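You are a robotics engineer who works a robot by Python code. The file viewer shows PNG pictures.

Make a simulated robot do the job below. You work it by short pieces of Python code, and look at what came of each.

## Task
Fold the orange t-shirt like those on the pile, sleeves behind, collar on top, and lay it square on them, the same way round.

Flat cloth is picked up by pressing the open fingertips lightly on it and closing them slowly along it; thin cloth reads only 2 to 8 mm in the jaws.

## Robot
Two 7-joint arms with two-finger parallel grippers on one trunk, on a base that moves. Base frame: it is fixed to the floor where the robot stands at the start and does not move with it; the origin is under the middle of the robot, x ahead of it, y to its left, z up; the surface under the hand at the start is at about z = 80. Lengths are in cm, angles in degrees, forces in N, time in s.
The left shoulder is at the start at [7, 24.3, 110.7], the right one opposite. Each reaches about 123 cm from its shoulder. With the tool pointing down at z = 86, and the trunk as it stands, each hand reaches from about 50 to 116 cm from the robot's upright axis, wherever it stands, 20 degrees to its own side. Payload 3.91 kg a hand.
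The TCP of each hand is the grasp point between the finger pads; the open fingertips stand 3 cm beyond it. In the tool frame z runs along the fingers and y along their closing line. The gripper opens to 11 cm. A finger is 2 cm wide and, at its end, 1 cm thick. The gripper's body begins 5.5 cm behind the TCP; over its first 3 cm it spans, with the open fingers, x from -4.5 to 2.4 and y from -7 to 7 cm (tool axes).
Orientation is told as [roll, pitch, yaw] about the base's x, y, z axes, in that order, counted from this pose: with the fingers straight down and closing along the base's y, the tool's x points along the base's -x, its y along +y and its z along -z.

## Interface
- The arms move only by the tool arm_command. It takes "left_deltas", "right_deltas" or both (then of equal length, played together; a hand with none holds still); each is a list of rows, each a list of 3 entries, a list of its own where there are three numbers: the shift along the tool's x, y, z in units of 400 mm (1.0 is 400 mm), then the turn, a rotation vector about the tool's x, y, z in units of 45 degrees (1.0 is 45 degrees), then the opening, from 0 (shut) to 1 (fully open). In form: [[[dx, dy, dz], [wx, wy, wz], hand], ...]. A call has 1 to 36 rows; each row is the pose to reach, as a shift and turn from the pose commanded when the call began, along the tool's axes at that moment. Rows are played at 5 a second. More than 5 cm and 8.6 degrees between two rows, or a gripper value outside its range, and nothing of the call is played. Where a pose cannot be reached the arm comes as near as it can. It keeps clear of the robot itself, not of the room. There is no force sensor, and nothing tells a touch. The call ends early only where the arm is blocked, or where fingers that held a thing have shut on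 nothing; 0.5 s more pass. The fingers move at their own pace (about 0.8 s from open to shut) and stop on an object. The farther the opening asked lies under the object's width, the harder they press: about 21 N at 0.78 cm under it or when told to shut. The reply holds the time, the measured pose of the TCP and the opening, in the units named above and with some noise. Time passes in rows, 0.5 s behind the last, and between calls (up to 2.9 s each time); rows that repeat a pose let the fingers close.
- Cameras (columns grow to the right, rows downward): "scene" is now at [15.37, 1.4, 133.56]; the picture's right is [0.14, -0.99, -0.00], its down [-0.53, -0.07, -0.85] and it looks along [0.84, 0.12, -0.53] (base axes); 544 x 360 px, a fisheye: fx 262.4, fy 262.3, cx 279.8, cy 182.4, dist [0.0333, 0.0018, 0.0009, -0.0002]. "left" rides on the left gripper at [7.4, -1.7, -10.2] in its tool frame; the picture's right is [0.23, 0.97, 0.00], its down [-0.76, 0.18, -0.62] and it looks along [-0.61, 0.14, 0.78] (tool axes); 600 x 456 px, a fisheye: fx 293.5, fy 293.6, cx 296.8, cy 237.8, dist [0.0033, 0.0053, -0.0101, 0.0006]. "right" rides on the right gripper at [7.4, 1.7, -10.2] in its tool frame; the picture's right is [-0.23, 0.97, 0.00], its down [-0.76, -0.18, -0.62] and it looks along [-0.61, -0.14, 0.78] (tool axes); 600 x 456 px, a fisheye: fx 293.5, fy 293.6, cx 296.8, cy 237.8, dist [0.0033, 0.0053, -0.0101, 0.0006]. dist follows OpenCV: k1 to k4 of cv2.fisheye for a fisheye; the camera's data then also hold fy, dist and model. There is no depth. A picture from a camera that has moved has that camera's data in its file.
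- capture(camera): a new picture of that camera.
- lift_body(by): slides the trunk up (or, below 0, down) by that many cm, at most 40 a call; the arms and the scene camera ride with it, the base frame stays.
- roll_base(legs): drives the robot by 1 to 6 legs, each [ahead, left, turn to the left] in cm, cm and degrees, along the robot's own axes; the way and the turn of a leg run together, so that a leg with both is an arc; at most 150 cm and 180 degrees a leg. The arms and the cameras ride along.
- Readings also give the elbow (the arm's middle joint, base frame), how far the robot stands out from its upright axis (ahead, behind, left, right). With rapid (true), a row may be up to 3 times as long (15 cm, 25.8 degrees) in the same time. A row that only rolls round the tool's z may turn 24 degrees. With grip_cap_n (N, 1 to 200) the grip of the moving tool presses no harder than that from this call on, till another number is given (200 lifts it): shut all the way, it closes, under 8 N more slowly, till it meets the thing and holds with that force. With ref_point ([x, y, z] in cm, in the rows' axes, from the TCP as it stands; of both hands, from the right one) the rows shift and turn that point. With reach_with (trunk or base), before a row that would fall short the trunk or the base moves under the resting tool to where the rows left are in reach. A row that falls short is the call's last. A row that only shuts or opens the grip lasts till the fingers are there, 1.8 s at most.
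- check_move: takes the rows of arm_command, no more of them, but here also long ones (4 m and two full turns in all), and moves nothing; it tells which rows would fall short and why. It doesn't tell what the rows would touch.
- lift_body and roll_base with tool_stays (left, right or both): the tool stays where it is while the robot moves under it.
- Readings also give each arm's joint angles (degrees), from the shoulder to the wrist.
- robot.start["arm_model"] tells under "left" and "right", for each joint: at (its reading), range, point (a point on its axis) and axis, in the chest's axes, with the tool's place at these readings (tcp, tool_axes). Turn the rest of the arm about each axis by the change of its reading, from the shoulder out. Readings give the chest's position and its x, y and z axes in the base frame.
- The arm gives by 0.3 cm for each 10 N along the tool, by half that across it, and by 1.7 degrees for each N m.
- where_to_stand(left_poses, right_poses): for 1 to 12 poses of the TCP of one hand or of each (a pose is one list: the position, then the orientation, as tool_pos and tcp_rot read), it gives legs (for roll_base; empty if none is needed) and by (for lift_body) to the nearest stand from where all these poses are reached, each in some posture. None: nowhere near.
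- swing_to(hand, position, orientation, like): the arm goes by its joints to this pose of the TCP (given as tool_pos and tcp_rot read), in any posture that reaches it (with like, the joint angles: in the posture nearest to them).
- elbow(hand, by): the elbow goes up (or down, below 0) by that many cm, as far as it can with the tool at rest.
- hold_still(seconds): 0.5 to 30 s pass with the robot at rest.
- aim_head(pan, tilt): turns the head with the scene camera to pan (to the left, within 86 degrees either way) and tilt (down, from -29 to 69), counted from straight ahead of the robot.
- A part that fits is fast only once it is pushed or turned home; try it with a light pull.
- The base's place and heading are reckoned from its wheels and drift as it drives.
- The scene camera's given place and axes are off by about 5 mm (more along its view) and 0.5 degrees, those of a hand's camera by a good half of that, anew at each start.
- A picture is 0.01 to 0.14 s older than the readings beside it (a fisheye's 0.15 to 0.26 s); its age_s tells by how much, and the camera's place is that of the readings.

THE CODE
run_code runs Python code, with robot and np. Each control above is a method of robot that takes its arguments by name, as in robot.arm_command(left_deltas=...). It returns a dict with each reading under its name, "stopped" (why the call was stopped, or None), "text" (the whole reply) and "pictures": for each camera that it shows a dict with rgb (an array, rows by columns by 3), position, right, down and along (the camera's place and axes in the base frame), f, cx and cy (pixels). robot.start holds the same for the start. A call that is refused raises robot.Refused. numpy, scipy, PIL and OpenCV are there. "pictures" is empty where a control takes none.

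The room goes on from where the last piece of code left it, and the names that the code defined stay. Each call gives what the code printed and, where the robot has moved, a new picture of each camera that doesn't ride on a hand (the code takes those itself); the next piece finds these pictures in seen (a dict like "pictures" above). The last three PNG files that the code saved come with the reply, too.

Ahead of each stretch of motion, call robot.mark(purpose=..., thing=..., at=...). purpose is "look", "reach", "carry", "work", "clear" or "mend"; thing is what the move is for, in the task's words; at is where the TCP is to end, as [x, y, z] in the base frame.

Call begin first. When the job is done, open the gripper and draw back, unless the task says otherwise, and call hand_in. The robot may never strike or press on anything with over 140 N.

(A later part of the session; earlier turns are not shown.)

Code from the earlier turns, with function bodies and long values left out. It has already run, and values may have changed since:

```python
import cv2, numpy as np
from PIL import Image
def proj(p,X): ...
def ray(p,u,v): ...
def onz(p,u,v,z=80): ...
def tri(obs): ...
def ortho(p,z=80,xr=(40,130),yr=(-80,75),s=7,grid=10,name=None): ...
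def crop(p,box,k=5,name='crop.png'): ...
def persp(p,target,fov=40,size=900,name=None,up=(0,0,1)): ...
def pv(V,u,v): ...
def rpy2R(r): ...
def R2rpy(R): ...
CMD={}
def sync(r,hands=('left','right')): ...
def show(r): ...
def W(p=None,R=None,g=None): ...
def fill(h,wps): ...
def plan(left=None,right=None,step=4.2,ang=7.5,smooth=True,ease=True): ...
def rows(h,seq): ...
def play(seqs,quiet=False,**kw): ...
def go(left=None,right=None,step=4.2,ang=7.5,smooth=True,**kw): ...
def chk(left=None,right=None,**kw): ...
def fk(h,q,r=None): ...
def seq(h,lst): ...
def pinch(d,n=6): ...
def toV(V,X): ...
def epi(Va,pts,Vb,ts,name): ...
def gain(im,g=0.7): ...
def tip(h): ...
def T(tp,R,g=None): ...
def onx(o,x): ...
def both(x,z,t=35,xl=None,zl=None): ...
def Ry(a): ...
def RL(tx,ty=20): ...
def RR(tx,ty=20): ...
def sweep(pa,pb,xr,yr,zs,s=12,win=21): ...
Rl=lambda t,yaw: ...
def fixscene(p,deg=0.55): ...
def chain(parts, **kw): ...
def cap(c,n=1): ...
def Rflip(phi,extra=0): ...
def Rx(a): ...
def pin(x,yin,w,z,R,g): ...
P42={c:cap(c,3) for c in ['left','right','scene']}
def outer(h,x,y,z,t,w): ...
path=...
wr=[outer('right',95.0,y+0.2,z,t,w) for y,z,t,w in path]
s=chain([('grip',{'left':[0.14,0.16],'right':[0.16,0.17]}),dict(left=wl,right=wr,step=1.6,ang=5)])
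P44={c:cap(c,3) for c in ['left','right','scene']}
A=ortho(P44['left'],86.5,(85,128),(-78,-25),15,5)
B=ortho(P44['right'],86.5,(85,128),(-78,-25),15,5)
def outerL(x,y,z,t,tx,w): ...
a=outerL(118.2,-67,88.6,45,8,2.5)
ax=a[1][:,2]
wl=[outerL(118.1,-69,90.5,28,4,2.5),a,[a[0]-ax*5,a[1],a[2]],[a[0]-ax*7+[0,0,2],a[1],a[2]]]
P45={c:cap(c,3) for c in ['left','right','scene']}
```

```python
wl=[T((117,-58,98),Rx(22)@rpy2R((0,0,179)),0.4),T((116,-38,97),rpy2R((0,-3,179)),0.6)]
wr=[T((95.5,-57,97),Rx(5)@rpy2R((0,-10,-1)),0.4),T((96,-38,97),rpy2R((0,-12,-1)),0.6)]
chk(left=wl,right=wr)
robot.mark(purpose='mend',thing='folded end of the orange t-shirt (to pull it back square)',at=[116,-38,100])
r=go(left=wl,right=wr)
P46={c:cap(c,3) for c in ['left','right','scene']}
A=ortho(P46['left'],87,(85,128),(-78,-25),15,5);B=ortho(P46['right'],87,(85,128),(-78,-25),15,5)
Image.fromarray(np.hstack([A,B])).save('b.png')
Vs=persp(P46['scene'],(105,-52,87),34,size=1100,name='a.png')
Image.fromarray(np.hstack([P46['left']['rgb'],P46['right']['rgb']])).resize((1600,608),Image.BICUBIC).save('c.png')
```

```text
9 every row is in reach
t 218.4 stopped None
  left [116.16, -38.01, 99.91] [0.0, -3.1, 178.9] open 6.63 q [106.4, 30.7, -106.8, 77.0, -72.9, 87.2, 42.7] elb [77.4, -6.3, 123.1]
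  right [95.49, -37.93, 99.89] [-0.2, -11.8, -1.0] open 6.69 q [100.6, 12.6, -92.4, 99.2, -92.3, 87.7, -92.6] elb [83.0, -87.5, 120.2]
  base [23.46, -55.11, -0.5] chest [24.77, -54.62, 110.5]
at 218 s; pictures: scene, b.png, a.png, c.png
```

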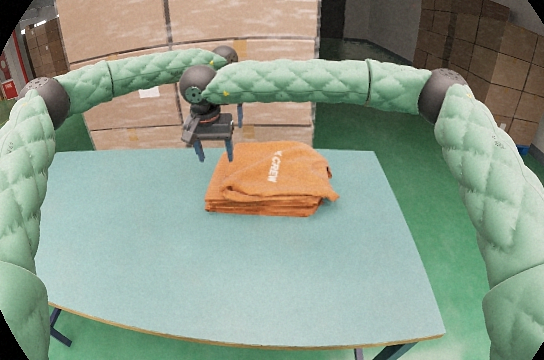

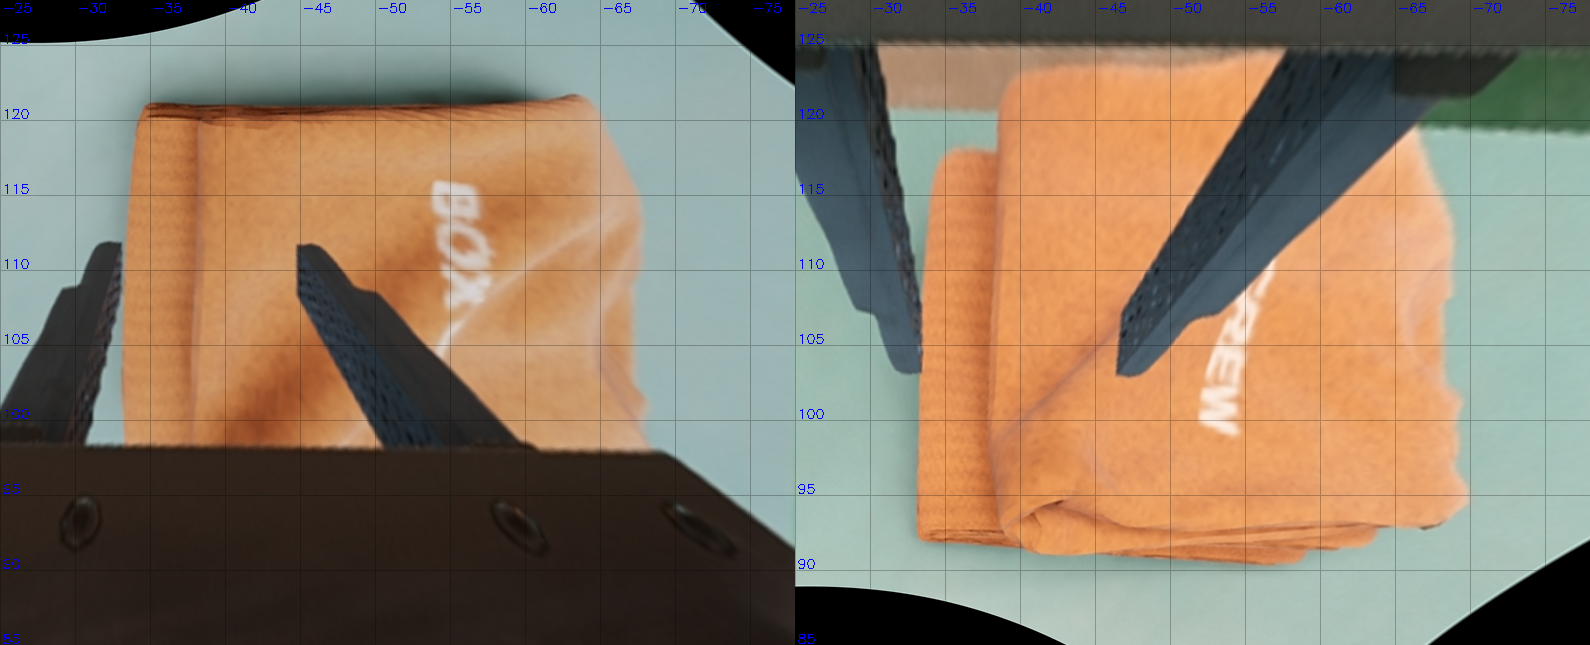

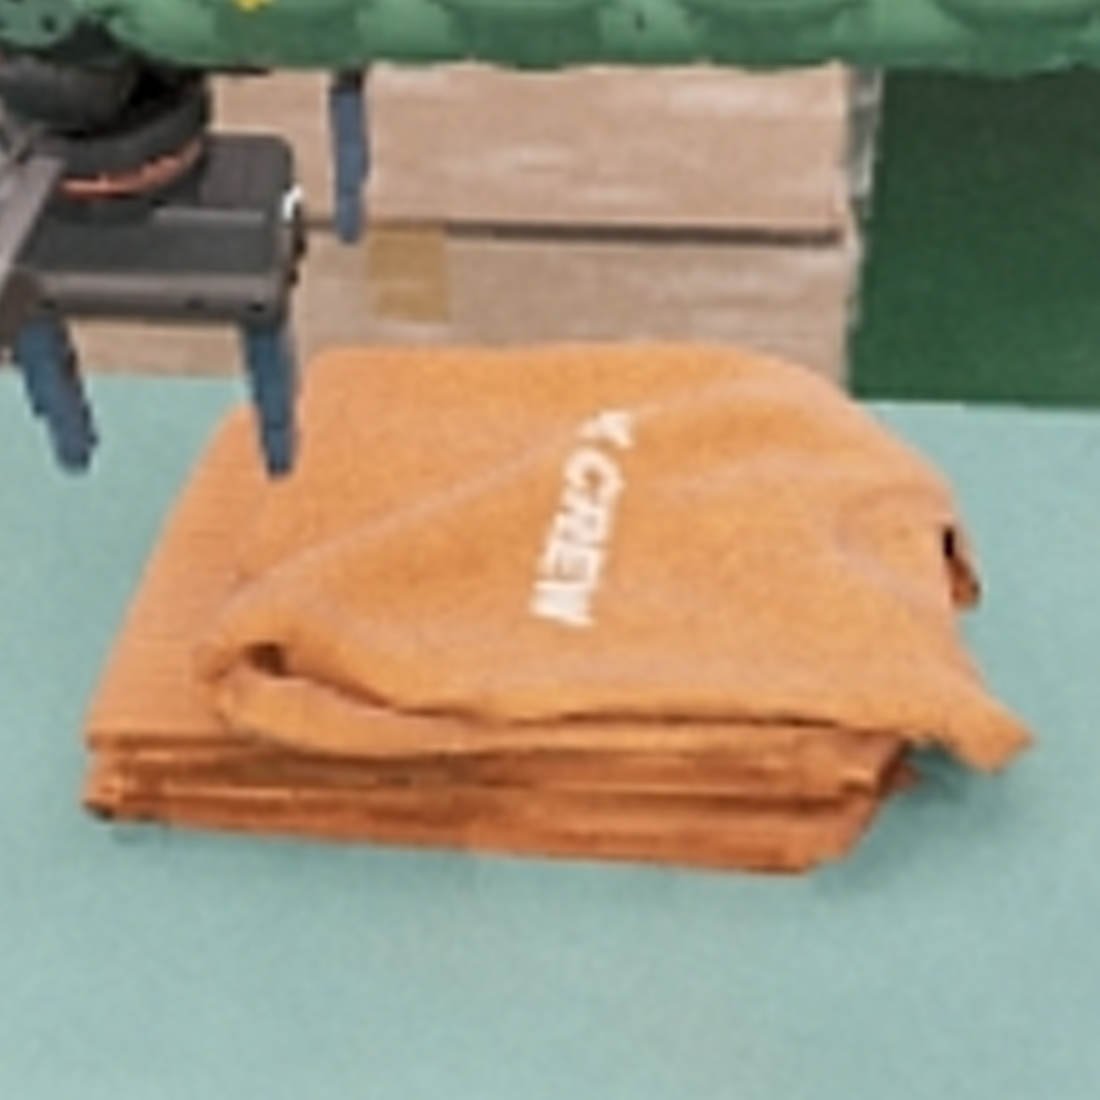

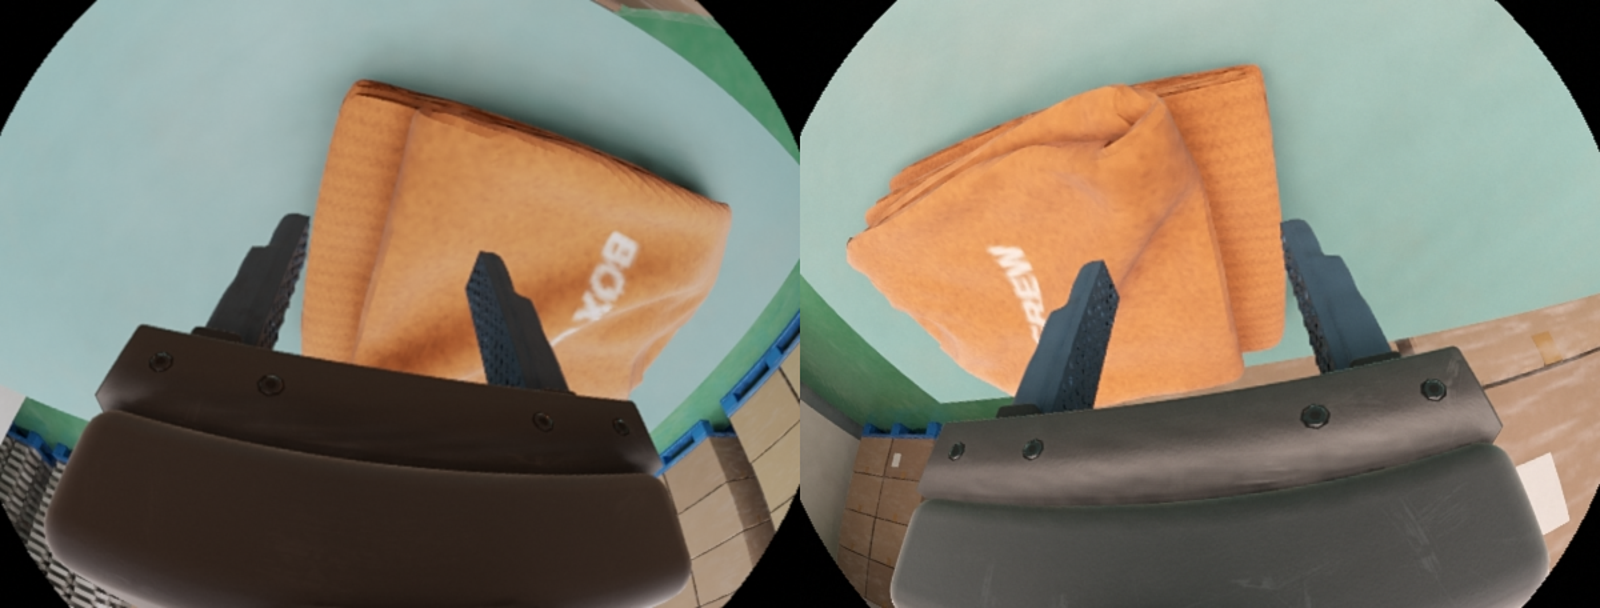

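```python
RLf=Rx(-7)@rpy2R((0,-3,179)); RRn=Rx(-7)@rpy2R((0,-10,-1))
def pin2(x,yc,w,z,R): return T((x,yc,z-0.06*w),R,max(w,0)/11)
cfg={'left':(116.5,-39.6,RLf),'right':(96.3,-39.5,RRn)}
s=chain([dict(step=2.5,**{h:[pin2(x,y,6.2,90,R),pin2(x,y,6.2,86.9,R)] for h,(x,y,R) in cfg.items()})])
for h,(x,y,R) in cfg.items():
    s[h]+=[pin2(x,y+0.6*i/6,6.2*(1-i/6),86.9-0.2*i/6,R) for i in range(1,7)]+[pin2(x,y+0.6,0,86.7,R)]
robot.mark(purpose='mend',thing='folded end of the orange t-shirt (pinch)',at=[116.5,-39,89.7])
r=play(s)
```

```text
t 221.2 stopped None
  left [116.72, -38.69, 89.75] [7.3, -2.9, 178.7] open 0.78 q [99.0, 32.0, -106.2, 76.8, -72.8, 77.7, 40.8] elb [78.1, -5.3, 117.0]
  right [95.88, -38.62, 89.86] [-7.4, -10.1, 0.3] open 1.14 q [96.3, 10.2, -98.6, 97.0, -95.9, 88.4, -93.1] elb [83.9, -85.4, 115.9]
  base [23.46, -55.11, -0.5] chest [24.65, -54.67, 110.48]
at 221 s; pictures: scene
```

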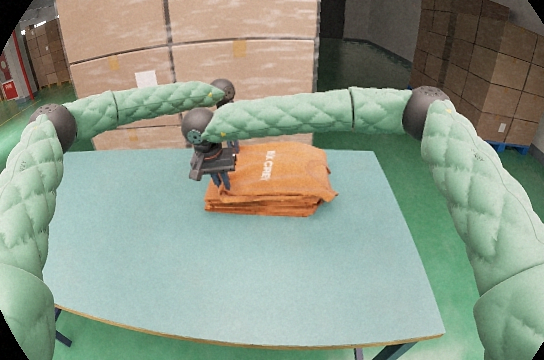

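```python
P47={c:cap(c,2) for c in ['left','right','scene']}
Vs=persp(P47['scene'],(105,-52,87),34,size=1100,name='a.png')
Image.fromarray(np.hstack([P47['left']['rgb'],P47['right']['rgb']])).resize((1600,608),Image.BICUBIC).save('c.png')
```

```text
at 222 s; pictures: a.png, c.png
```

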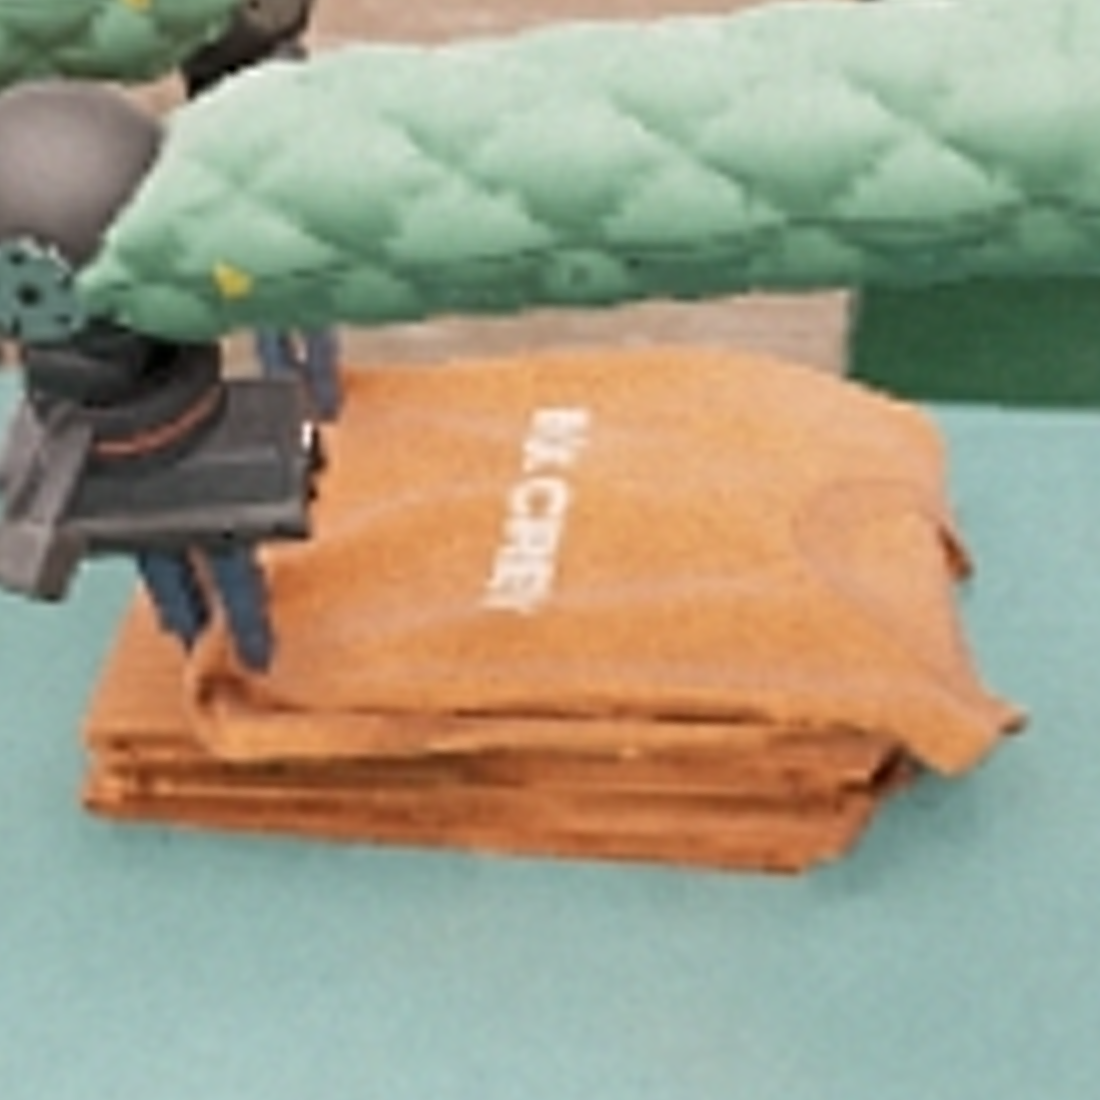

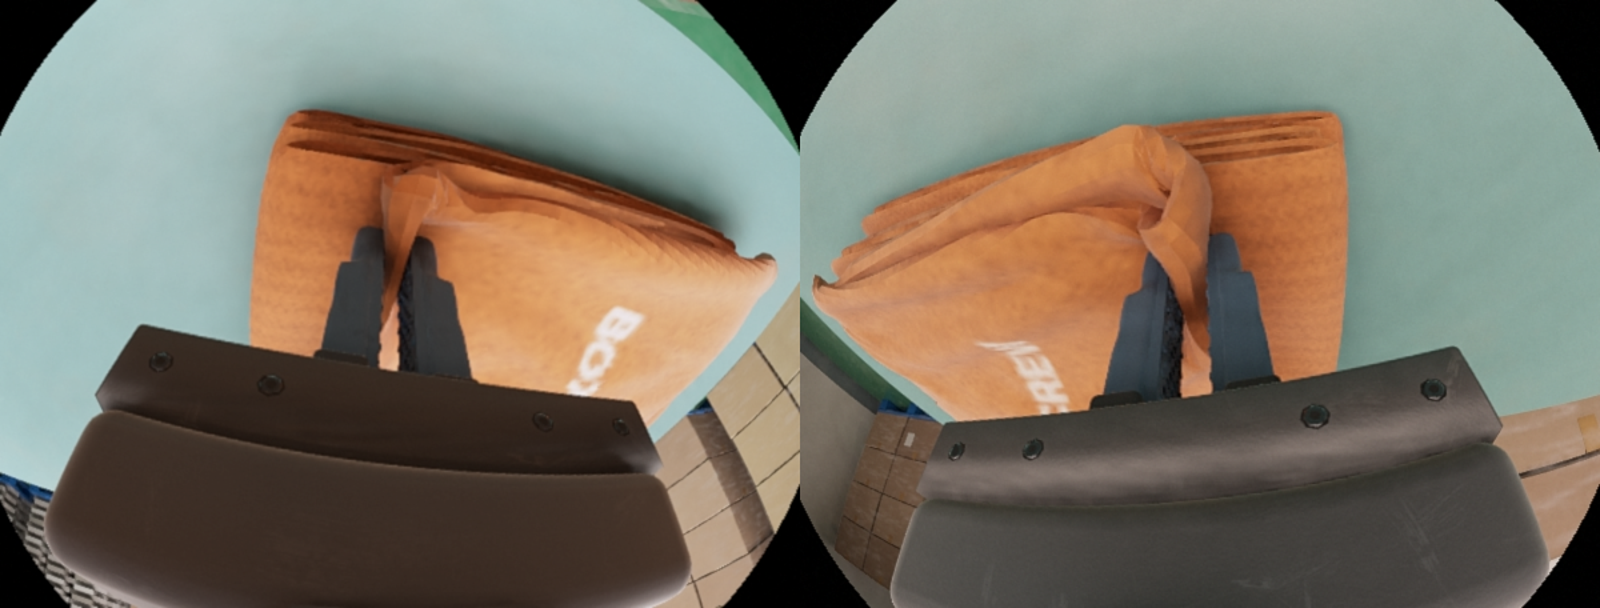

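```python
RL3=Rx(-28)@rpy2R((0,-3,179)); RR3=Rx(-28)@rpy2R((0,-10,-1))
wl=[T((116.5,-38,87.4),Rx(-14)@rpy2R((0,-3,179))),T((116.5,-35.8,87.2),RL3)]
wr=[T((96.4,-38,87.4),Rx(-14)@rpy2R((0,-10,-1))),T((96.6,-35.9,87.2),RR3)]
robot.mark(purpose='carry',thing='folded orange t-shirt (square on the pile)',at=wl[-1][0].round(1).tolist())
r=go(left=wl,right=wr,step=1.2,ang=5)
P48={c:cap(c,3) for c in ['left','right','scene']}
A=ortho(P48['left'],87,(85,128),(-78,-25),15,5);B=ortho(P48['right'],87,(85,128),(-78,-25),15,5)
Image.fromarray(np.hstack([A,B])).save('b.png')
Vs=persp(P48['scene'],(105,-52,87),34,size=1100,name='a.png')
Image.fromarray(np.hstack([P48['left']['rgb'],P48['right']['rgb']])).resize((1600,608),Image.BICUBIC).save('c.png')
```

```text
t 223.7 stopped None
  left [116.72, -34.31, 89.73] [28.0, -2.1, 177.9] open 0.69 q [92.5, 40.1, -97.2, 77.0, -62.2, 71.1, 30.0] elb [74.5, 1.2, 111.9]
  right [96.08, -34.48, 89.83] [-28.4, -9.3, 4.0] open 0.99 q [101.2, -2.1, -106.3, 86.2, -90.7, 101.2, -96.3] elb [83.5, -73.8, 119.9]
  base [23.46, -55.11, -0.5] chest [24.73, -54.42, 110.37]
at 224 s; pictures: scene, b.png, a.png, c.png
```

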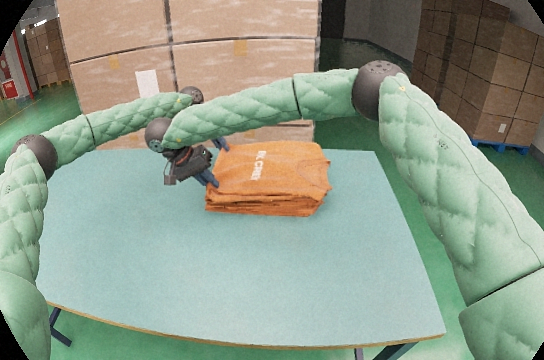

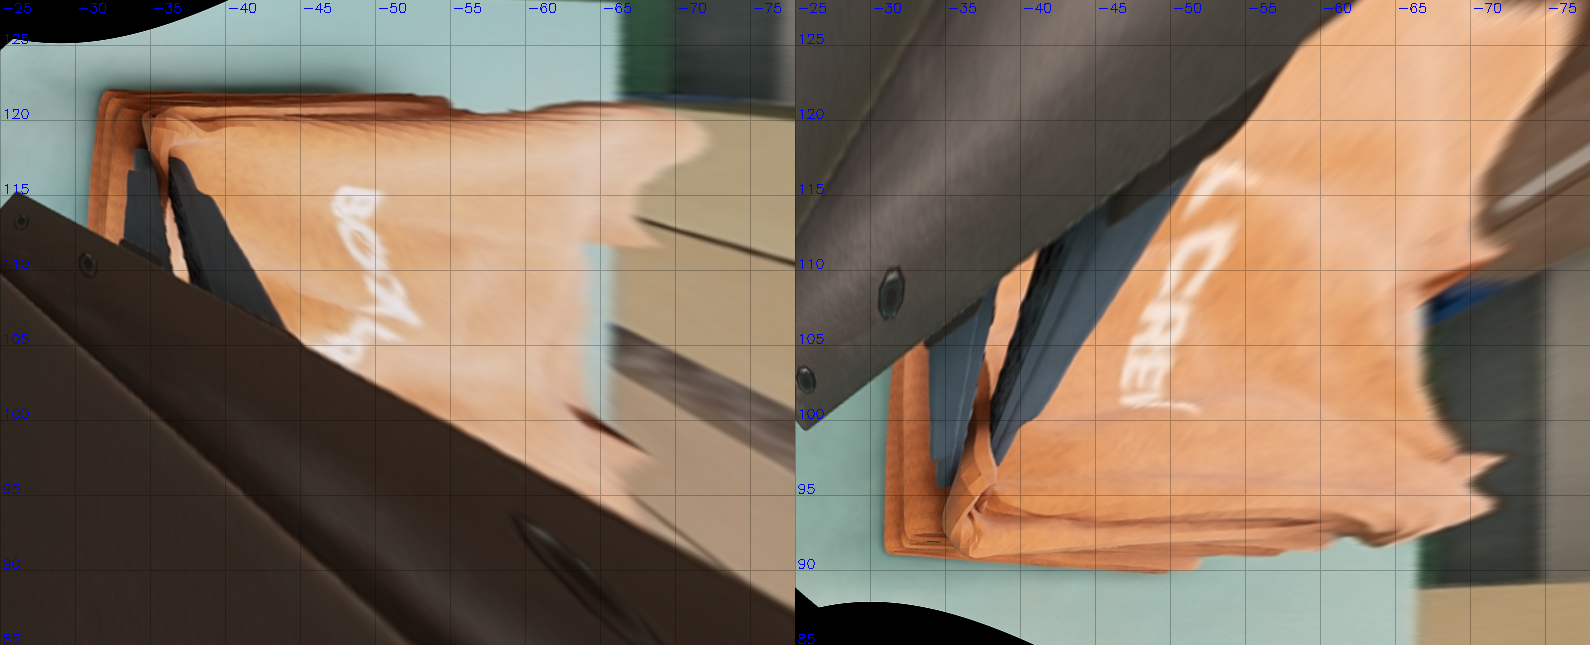

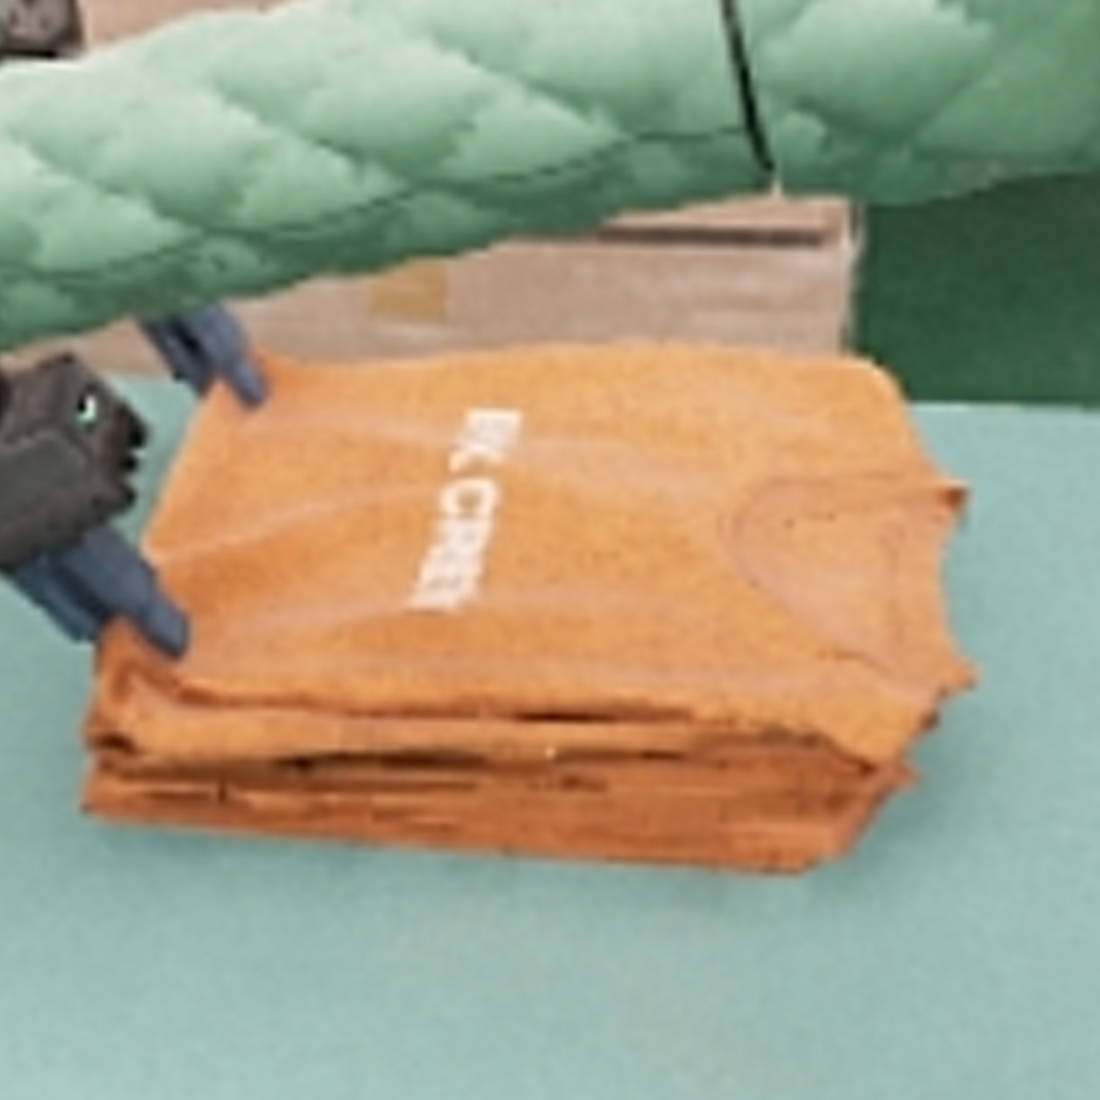

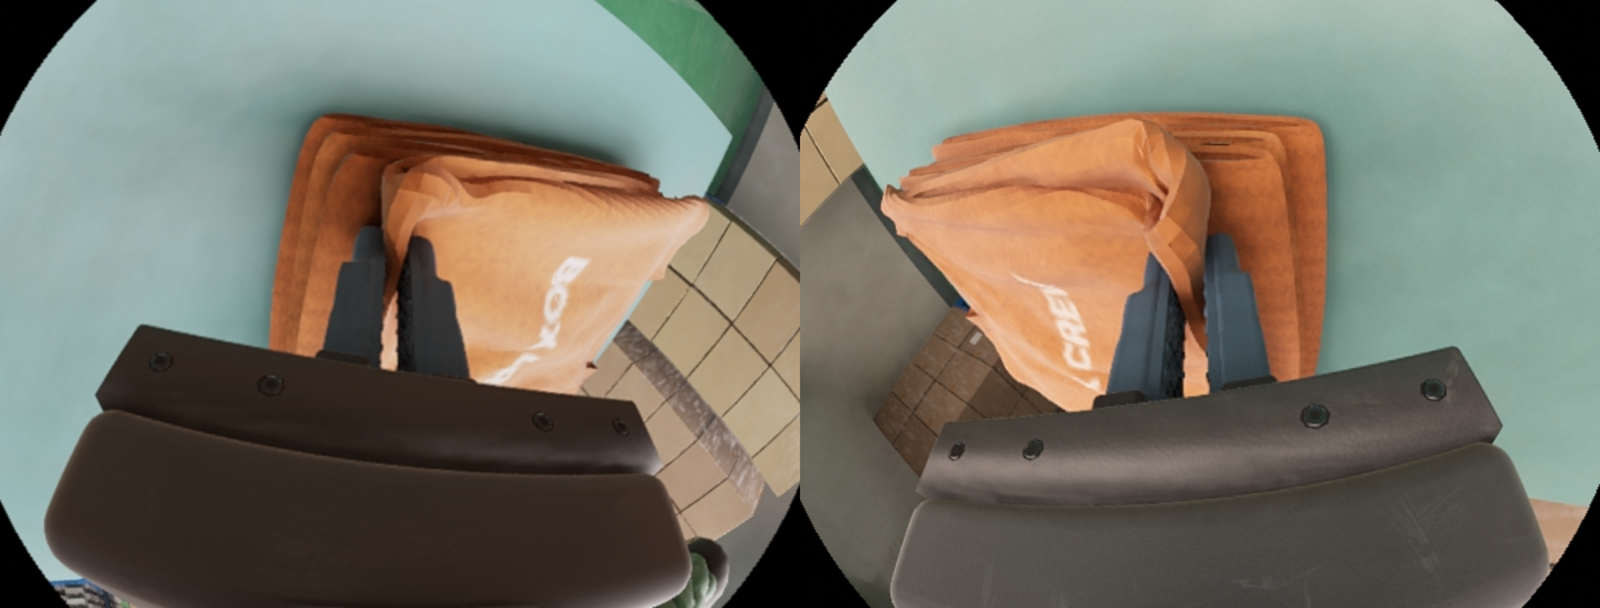

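```python
for nm,u,v,z in [('far neck',968,490,87),('near neck',975,680,87),('near sh',872,772,85.5),('far sh',885,372,87),('W',440,608,88),('B',492,412,88),('collar front',718,545,87.5),('near edge',500,765,85.8),('far edge',520,348,88)]:
    print(nm,onz(*pv(Vs,u,v),z).round(1))
V0=persp(P42['scene'],(105,-45,98),46,size=1100)
for nm,u,v,z in [('far neck',930,703,84.8),('near neck',950,860,84.8),('near sh',895,905,85),('far sh',875,635,85),('W',565,808,85.4),('B',605,642,85.4),('collar front',768,750,85.2),('near edge',600,868,85.2),('far edge',640,612,85.3)]:
    print('pile',nm,onz(*pv(V0,u,v),z).round(1))
```

```text
far neck [110.7 -71.4  87. ]
near neck [ 96.4 -69.5  87. ]
near sh [ 92.4 -65.1  85.5]
far sh [121.9 -68.8  87. ]
W [ 99.1 -47.6  88. ]
B [115.4 -48.8  88. ]
collar front [104.9 -59.4  87.5]
near edge [ 91.9 -50.5  85.8]
far edge [122.  -49.8  88. ]
pile far neck [112.2 -69.   84.8]
pile near neck [ 96.8 -68.4  84.8]
pile near sh [ 92.5 -65.   85. ]
pile far sh [120.1 -66.1  85. ]
pile W [ 97.4 -47.   85.4]
pile B [115.8 -47.3  85.4]
pile collar front [105.  -58.5  85.2]
pile near edge [ 92.9 -49.5  85.2]
pile far edge [120.4 -49.4  85.3]
at 224 s; pictures: none, as the robot has not moved
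```

```python
a=T((116.2,-34.5,87.2),RL3,0); b=T((96.5,-35.5,87.2),RR3,0)
def rel(w,sgn,d,g):
    return [w[0]+sgn*w[1][:,1]*d,w[1],g]
s=chain([dict(left=[a],right=[b],step=0.8)])
for h,w,sg in(('left',a,-1),('right',b,1)):
    s[h]+=[rel(w,sg,0.4,0.16),rel(w,sg,0.9,0.26),rel(w,sg,0.9,0.26)]
r=play(s,quiet=True)
def back(h,d,g): p,R,_=CMD[h]; return [p-R[:,2]*d,R,g]
wl=[back('left',6,0.35),W((114,-24,104),(0,-3,179),0.8),W((108,-18,113),(0,0,179),1)]
wr=[back('right',6,0.35),W((93,-38,106),(0,-8,-1),0.8),W((89,-54,114),(0,0,-1),1)]
chk(left=wl,right=wr)
robot.mark(purpose='clear',thing='folded orange t-shirt',at=[108,-18,113])
r=go(left=wl,right=wr,step=3.5)
P49={c:cap(c,4) for c in ['left','right','scene']}
A=ortho(P49['left'],87,(85,128),(-78,-25),15,5);B=ortho(P49['right'],87,(85,128),(-78,-25),15,5)
Image.fromarray(np.hstack([A,B])).save('b.png')
Vs=persp(P49['scene'],(105,-52,87),34,size=1100,name='a.png')
Vl=persp(P49['left'],(106,-48,86),60,size=1000,name='c.png')
```

```text
10 every row is in reach
t 228.6 stopped None
  left [107.95, -17.94, 112.93] [0.1, -0.1, 179.1] open 10.83 q [115.8, 50.3, -104.1, 87.7, -74.3, 96.4, 35.7] elb [64.8, 8.5, 126.1]
  right [88.93, -53.99, 113.92] [-0.1, 0.1, -0.7] open 10.74 q [109.9, 29.3, -87.5, 109.0, -70.0, 95.6, -98.6] elb [76.2, -102.6, 127.4]
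  base [23.46, -55.11, -0.5] chest [24.62, -54.58, 110.51]
at 229 s; pictures: scene, b.png, a.png, c.png
```

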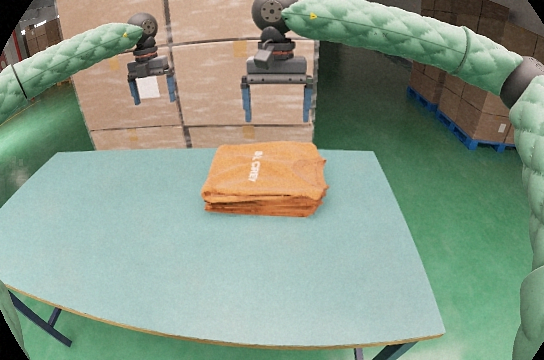

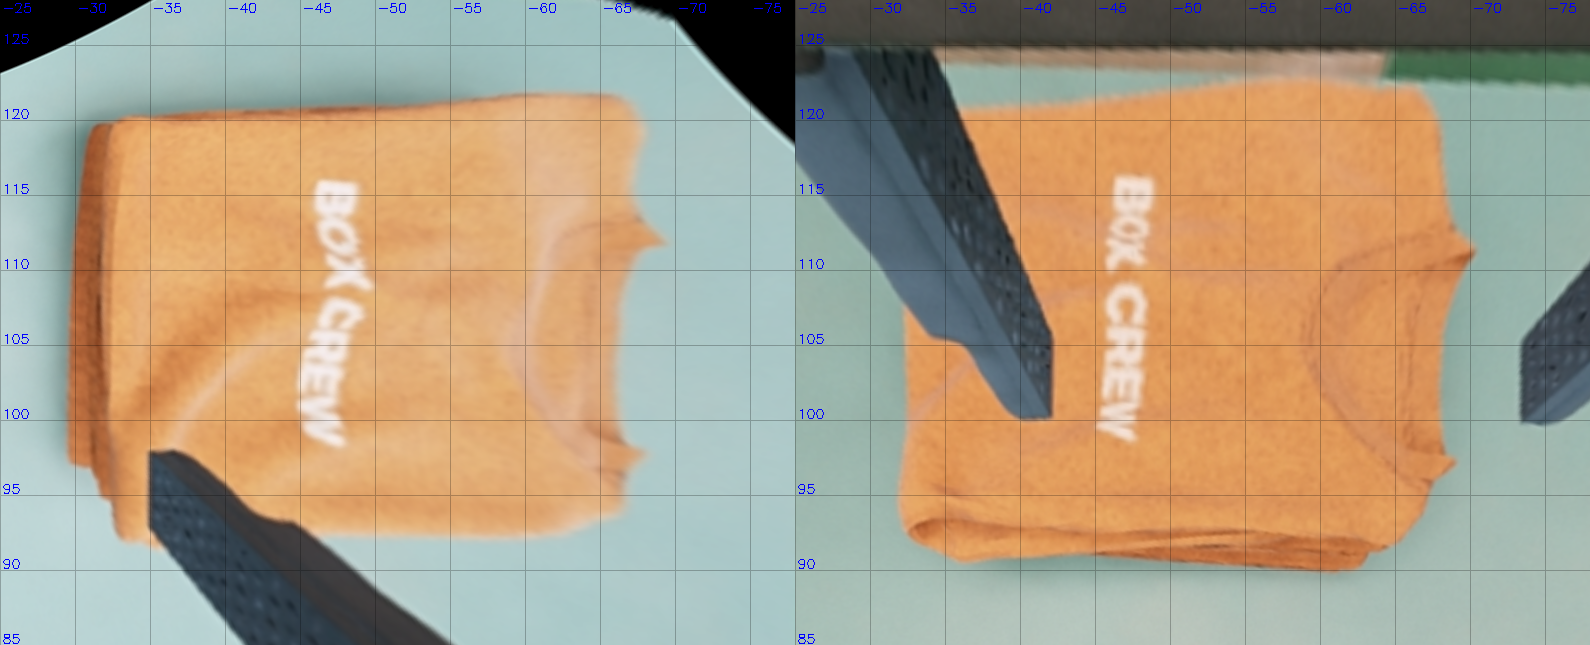

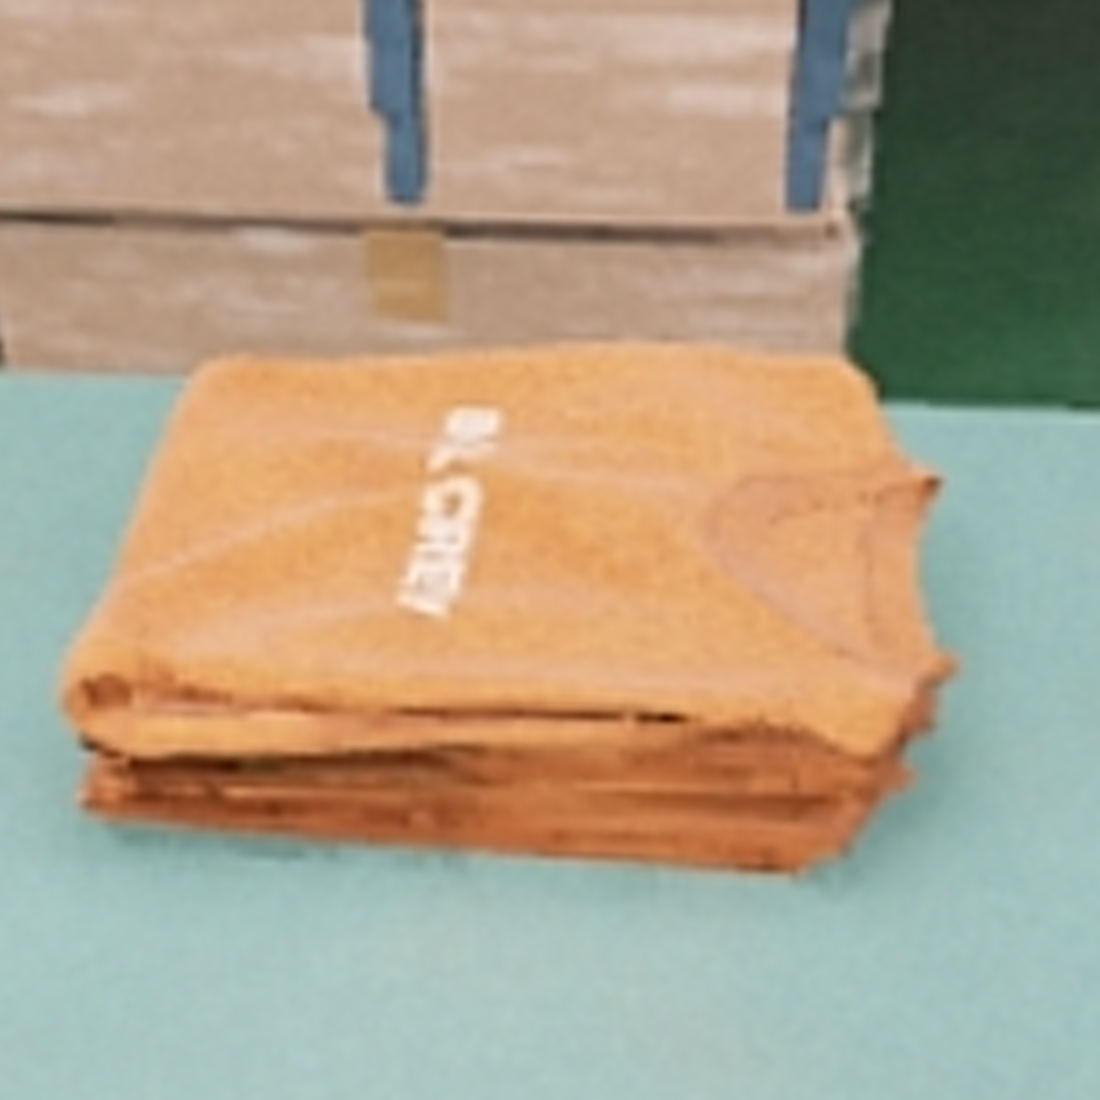

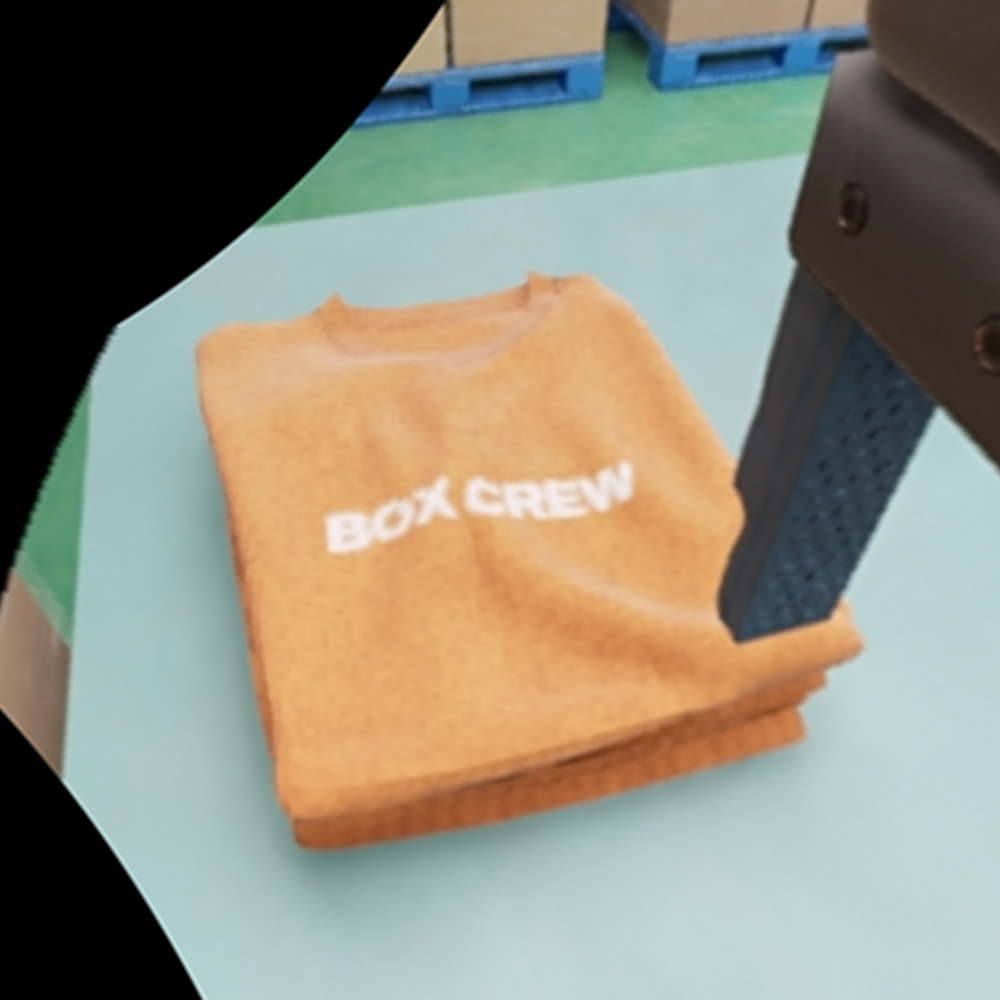

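```python
pf=cap('scene',4)
A=persp(P42['scene'],(105,-52,85),30,size=750); B=persp(pf,(105,-52,85),30,size=750)
Image.fromarray(np.hstack([A['rgb'],B['rgb']])).save('a.png')
C=persp(P49['scene'],(105,-52,85),30,size=750)
print('change since release',np.abs(B['rgb'].astype(float)-C['rgb'])[250:650].mean())
Vr=persp(P49['right'],(106,-50,86),70,size=1000,name='b.png')
```

```text
change since release 1.39568
at 229 s; pictures: a.png, b.png
```

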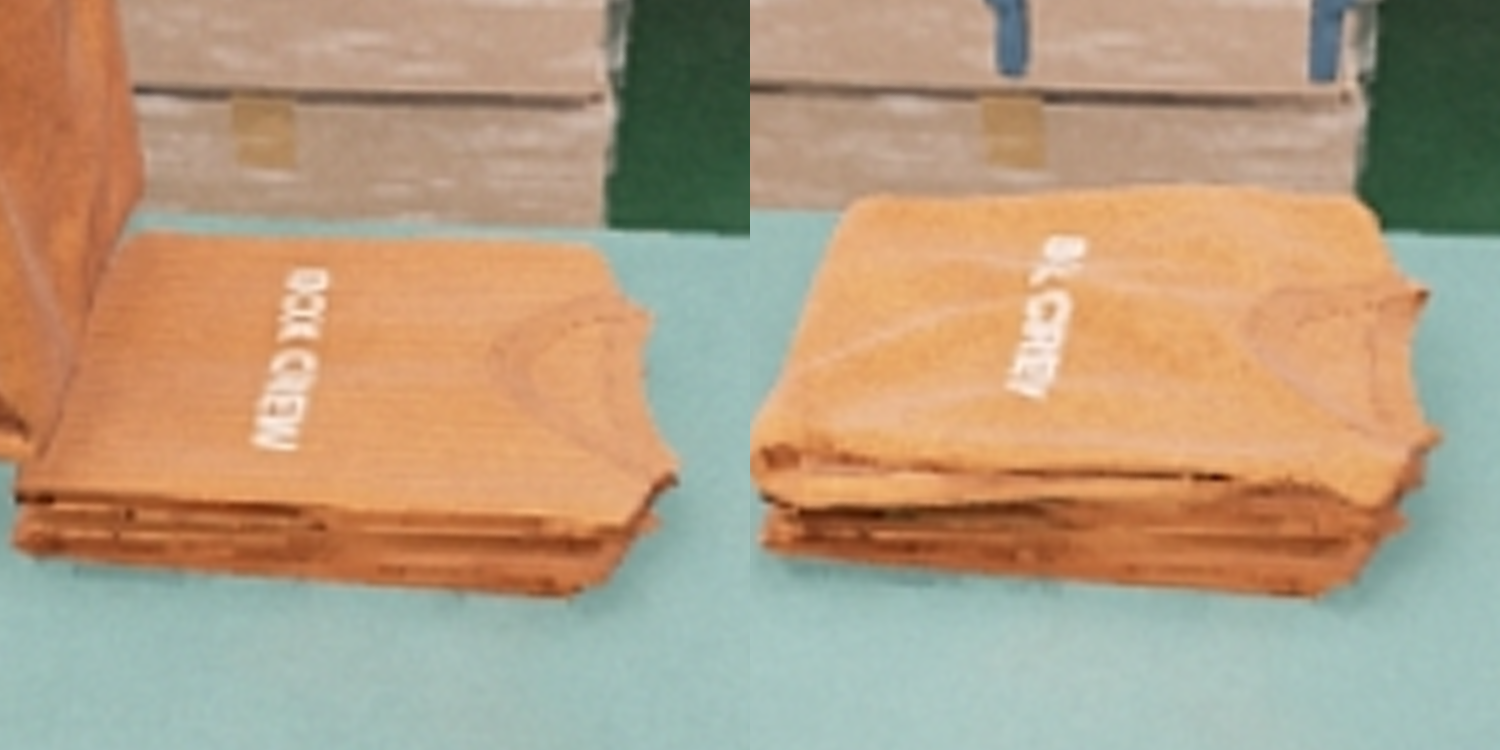

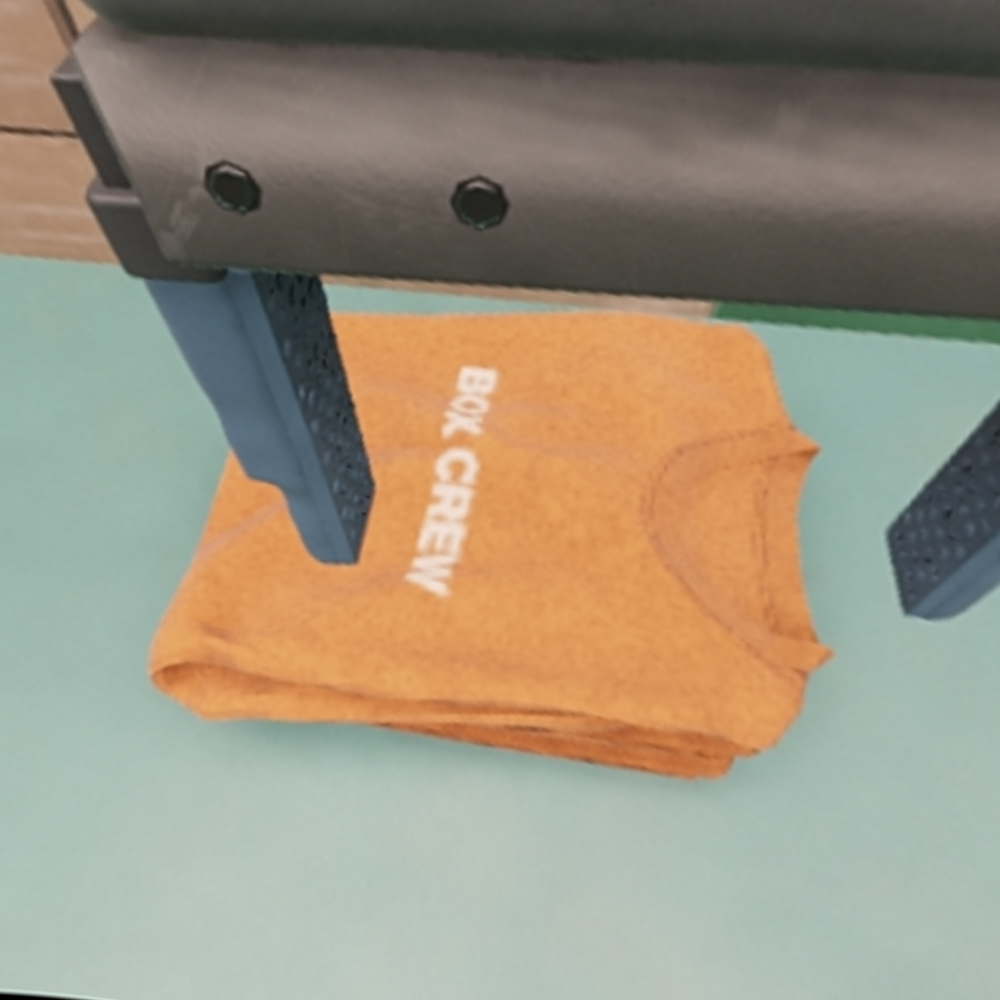

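Request:
hand_in()

```text
Handed in.
```

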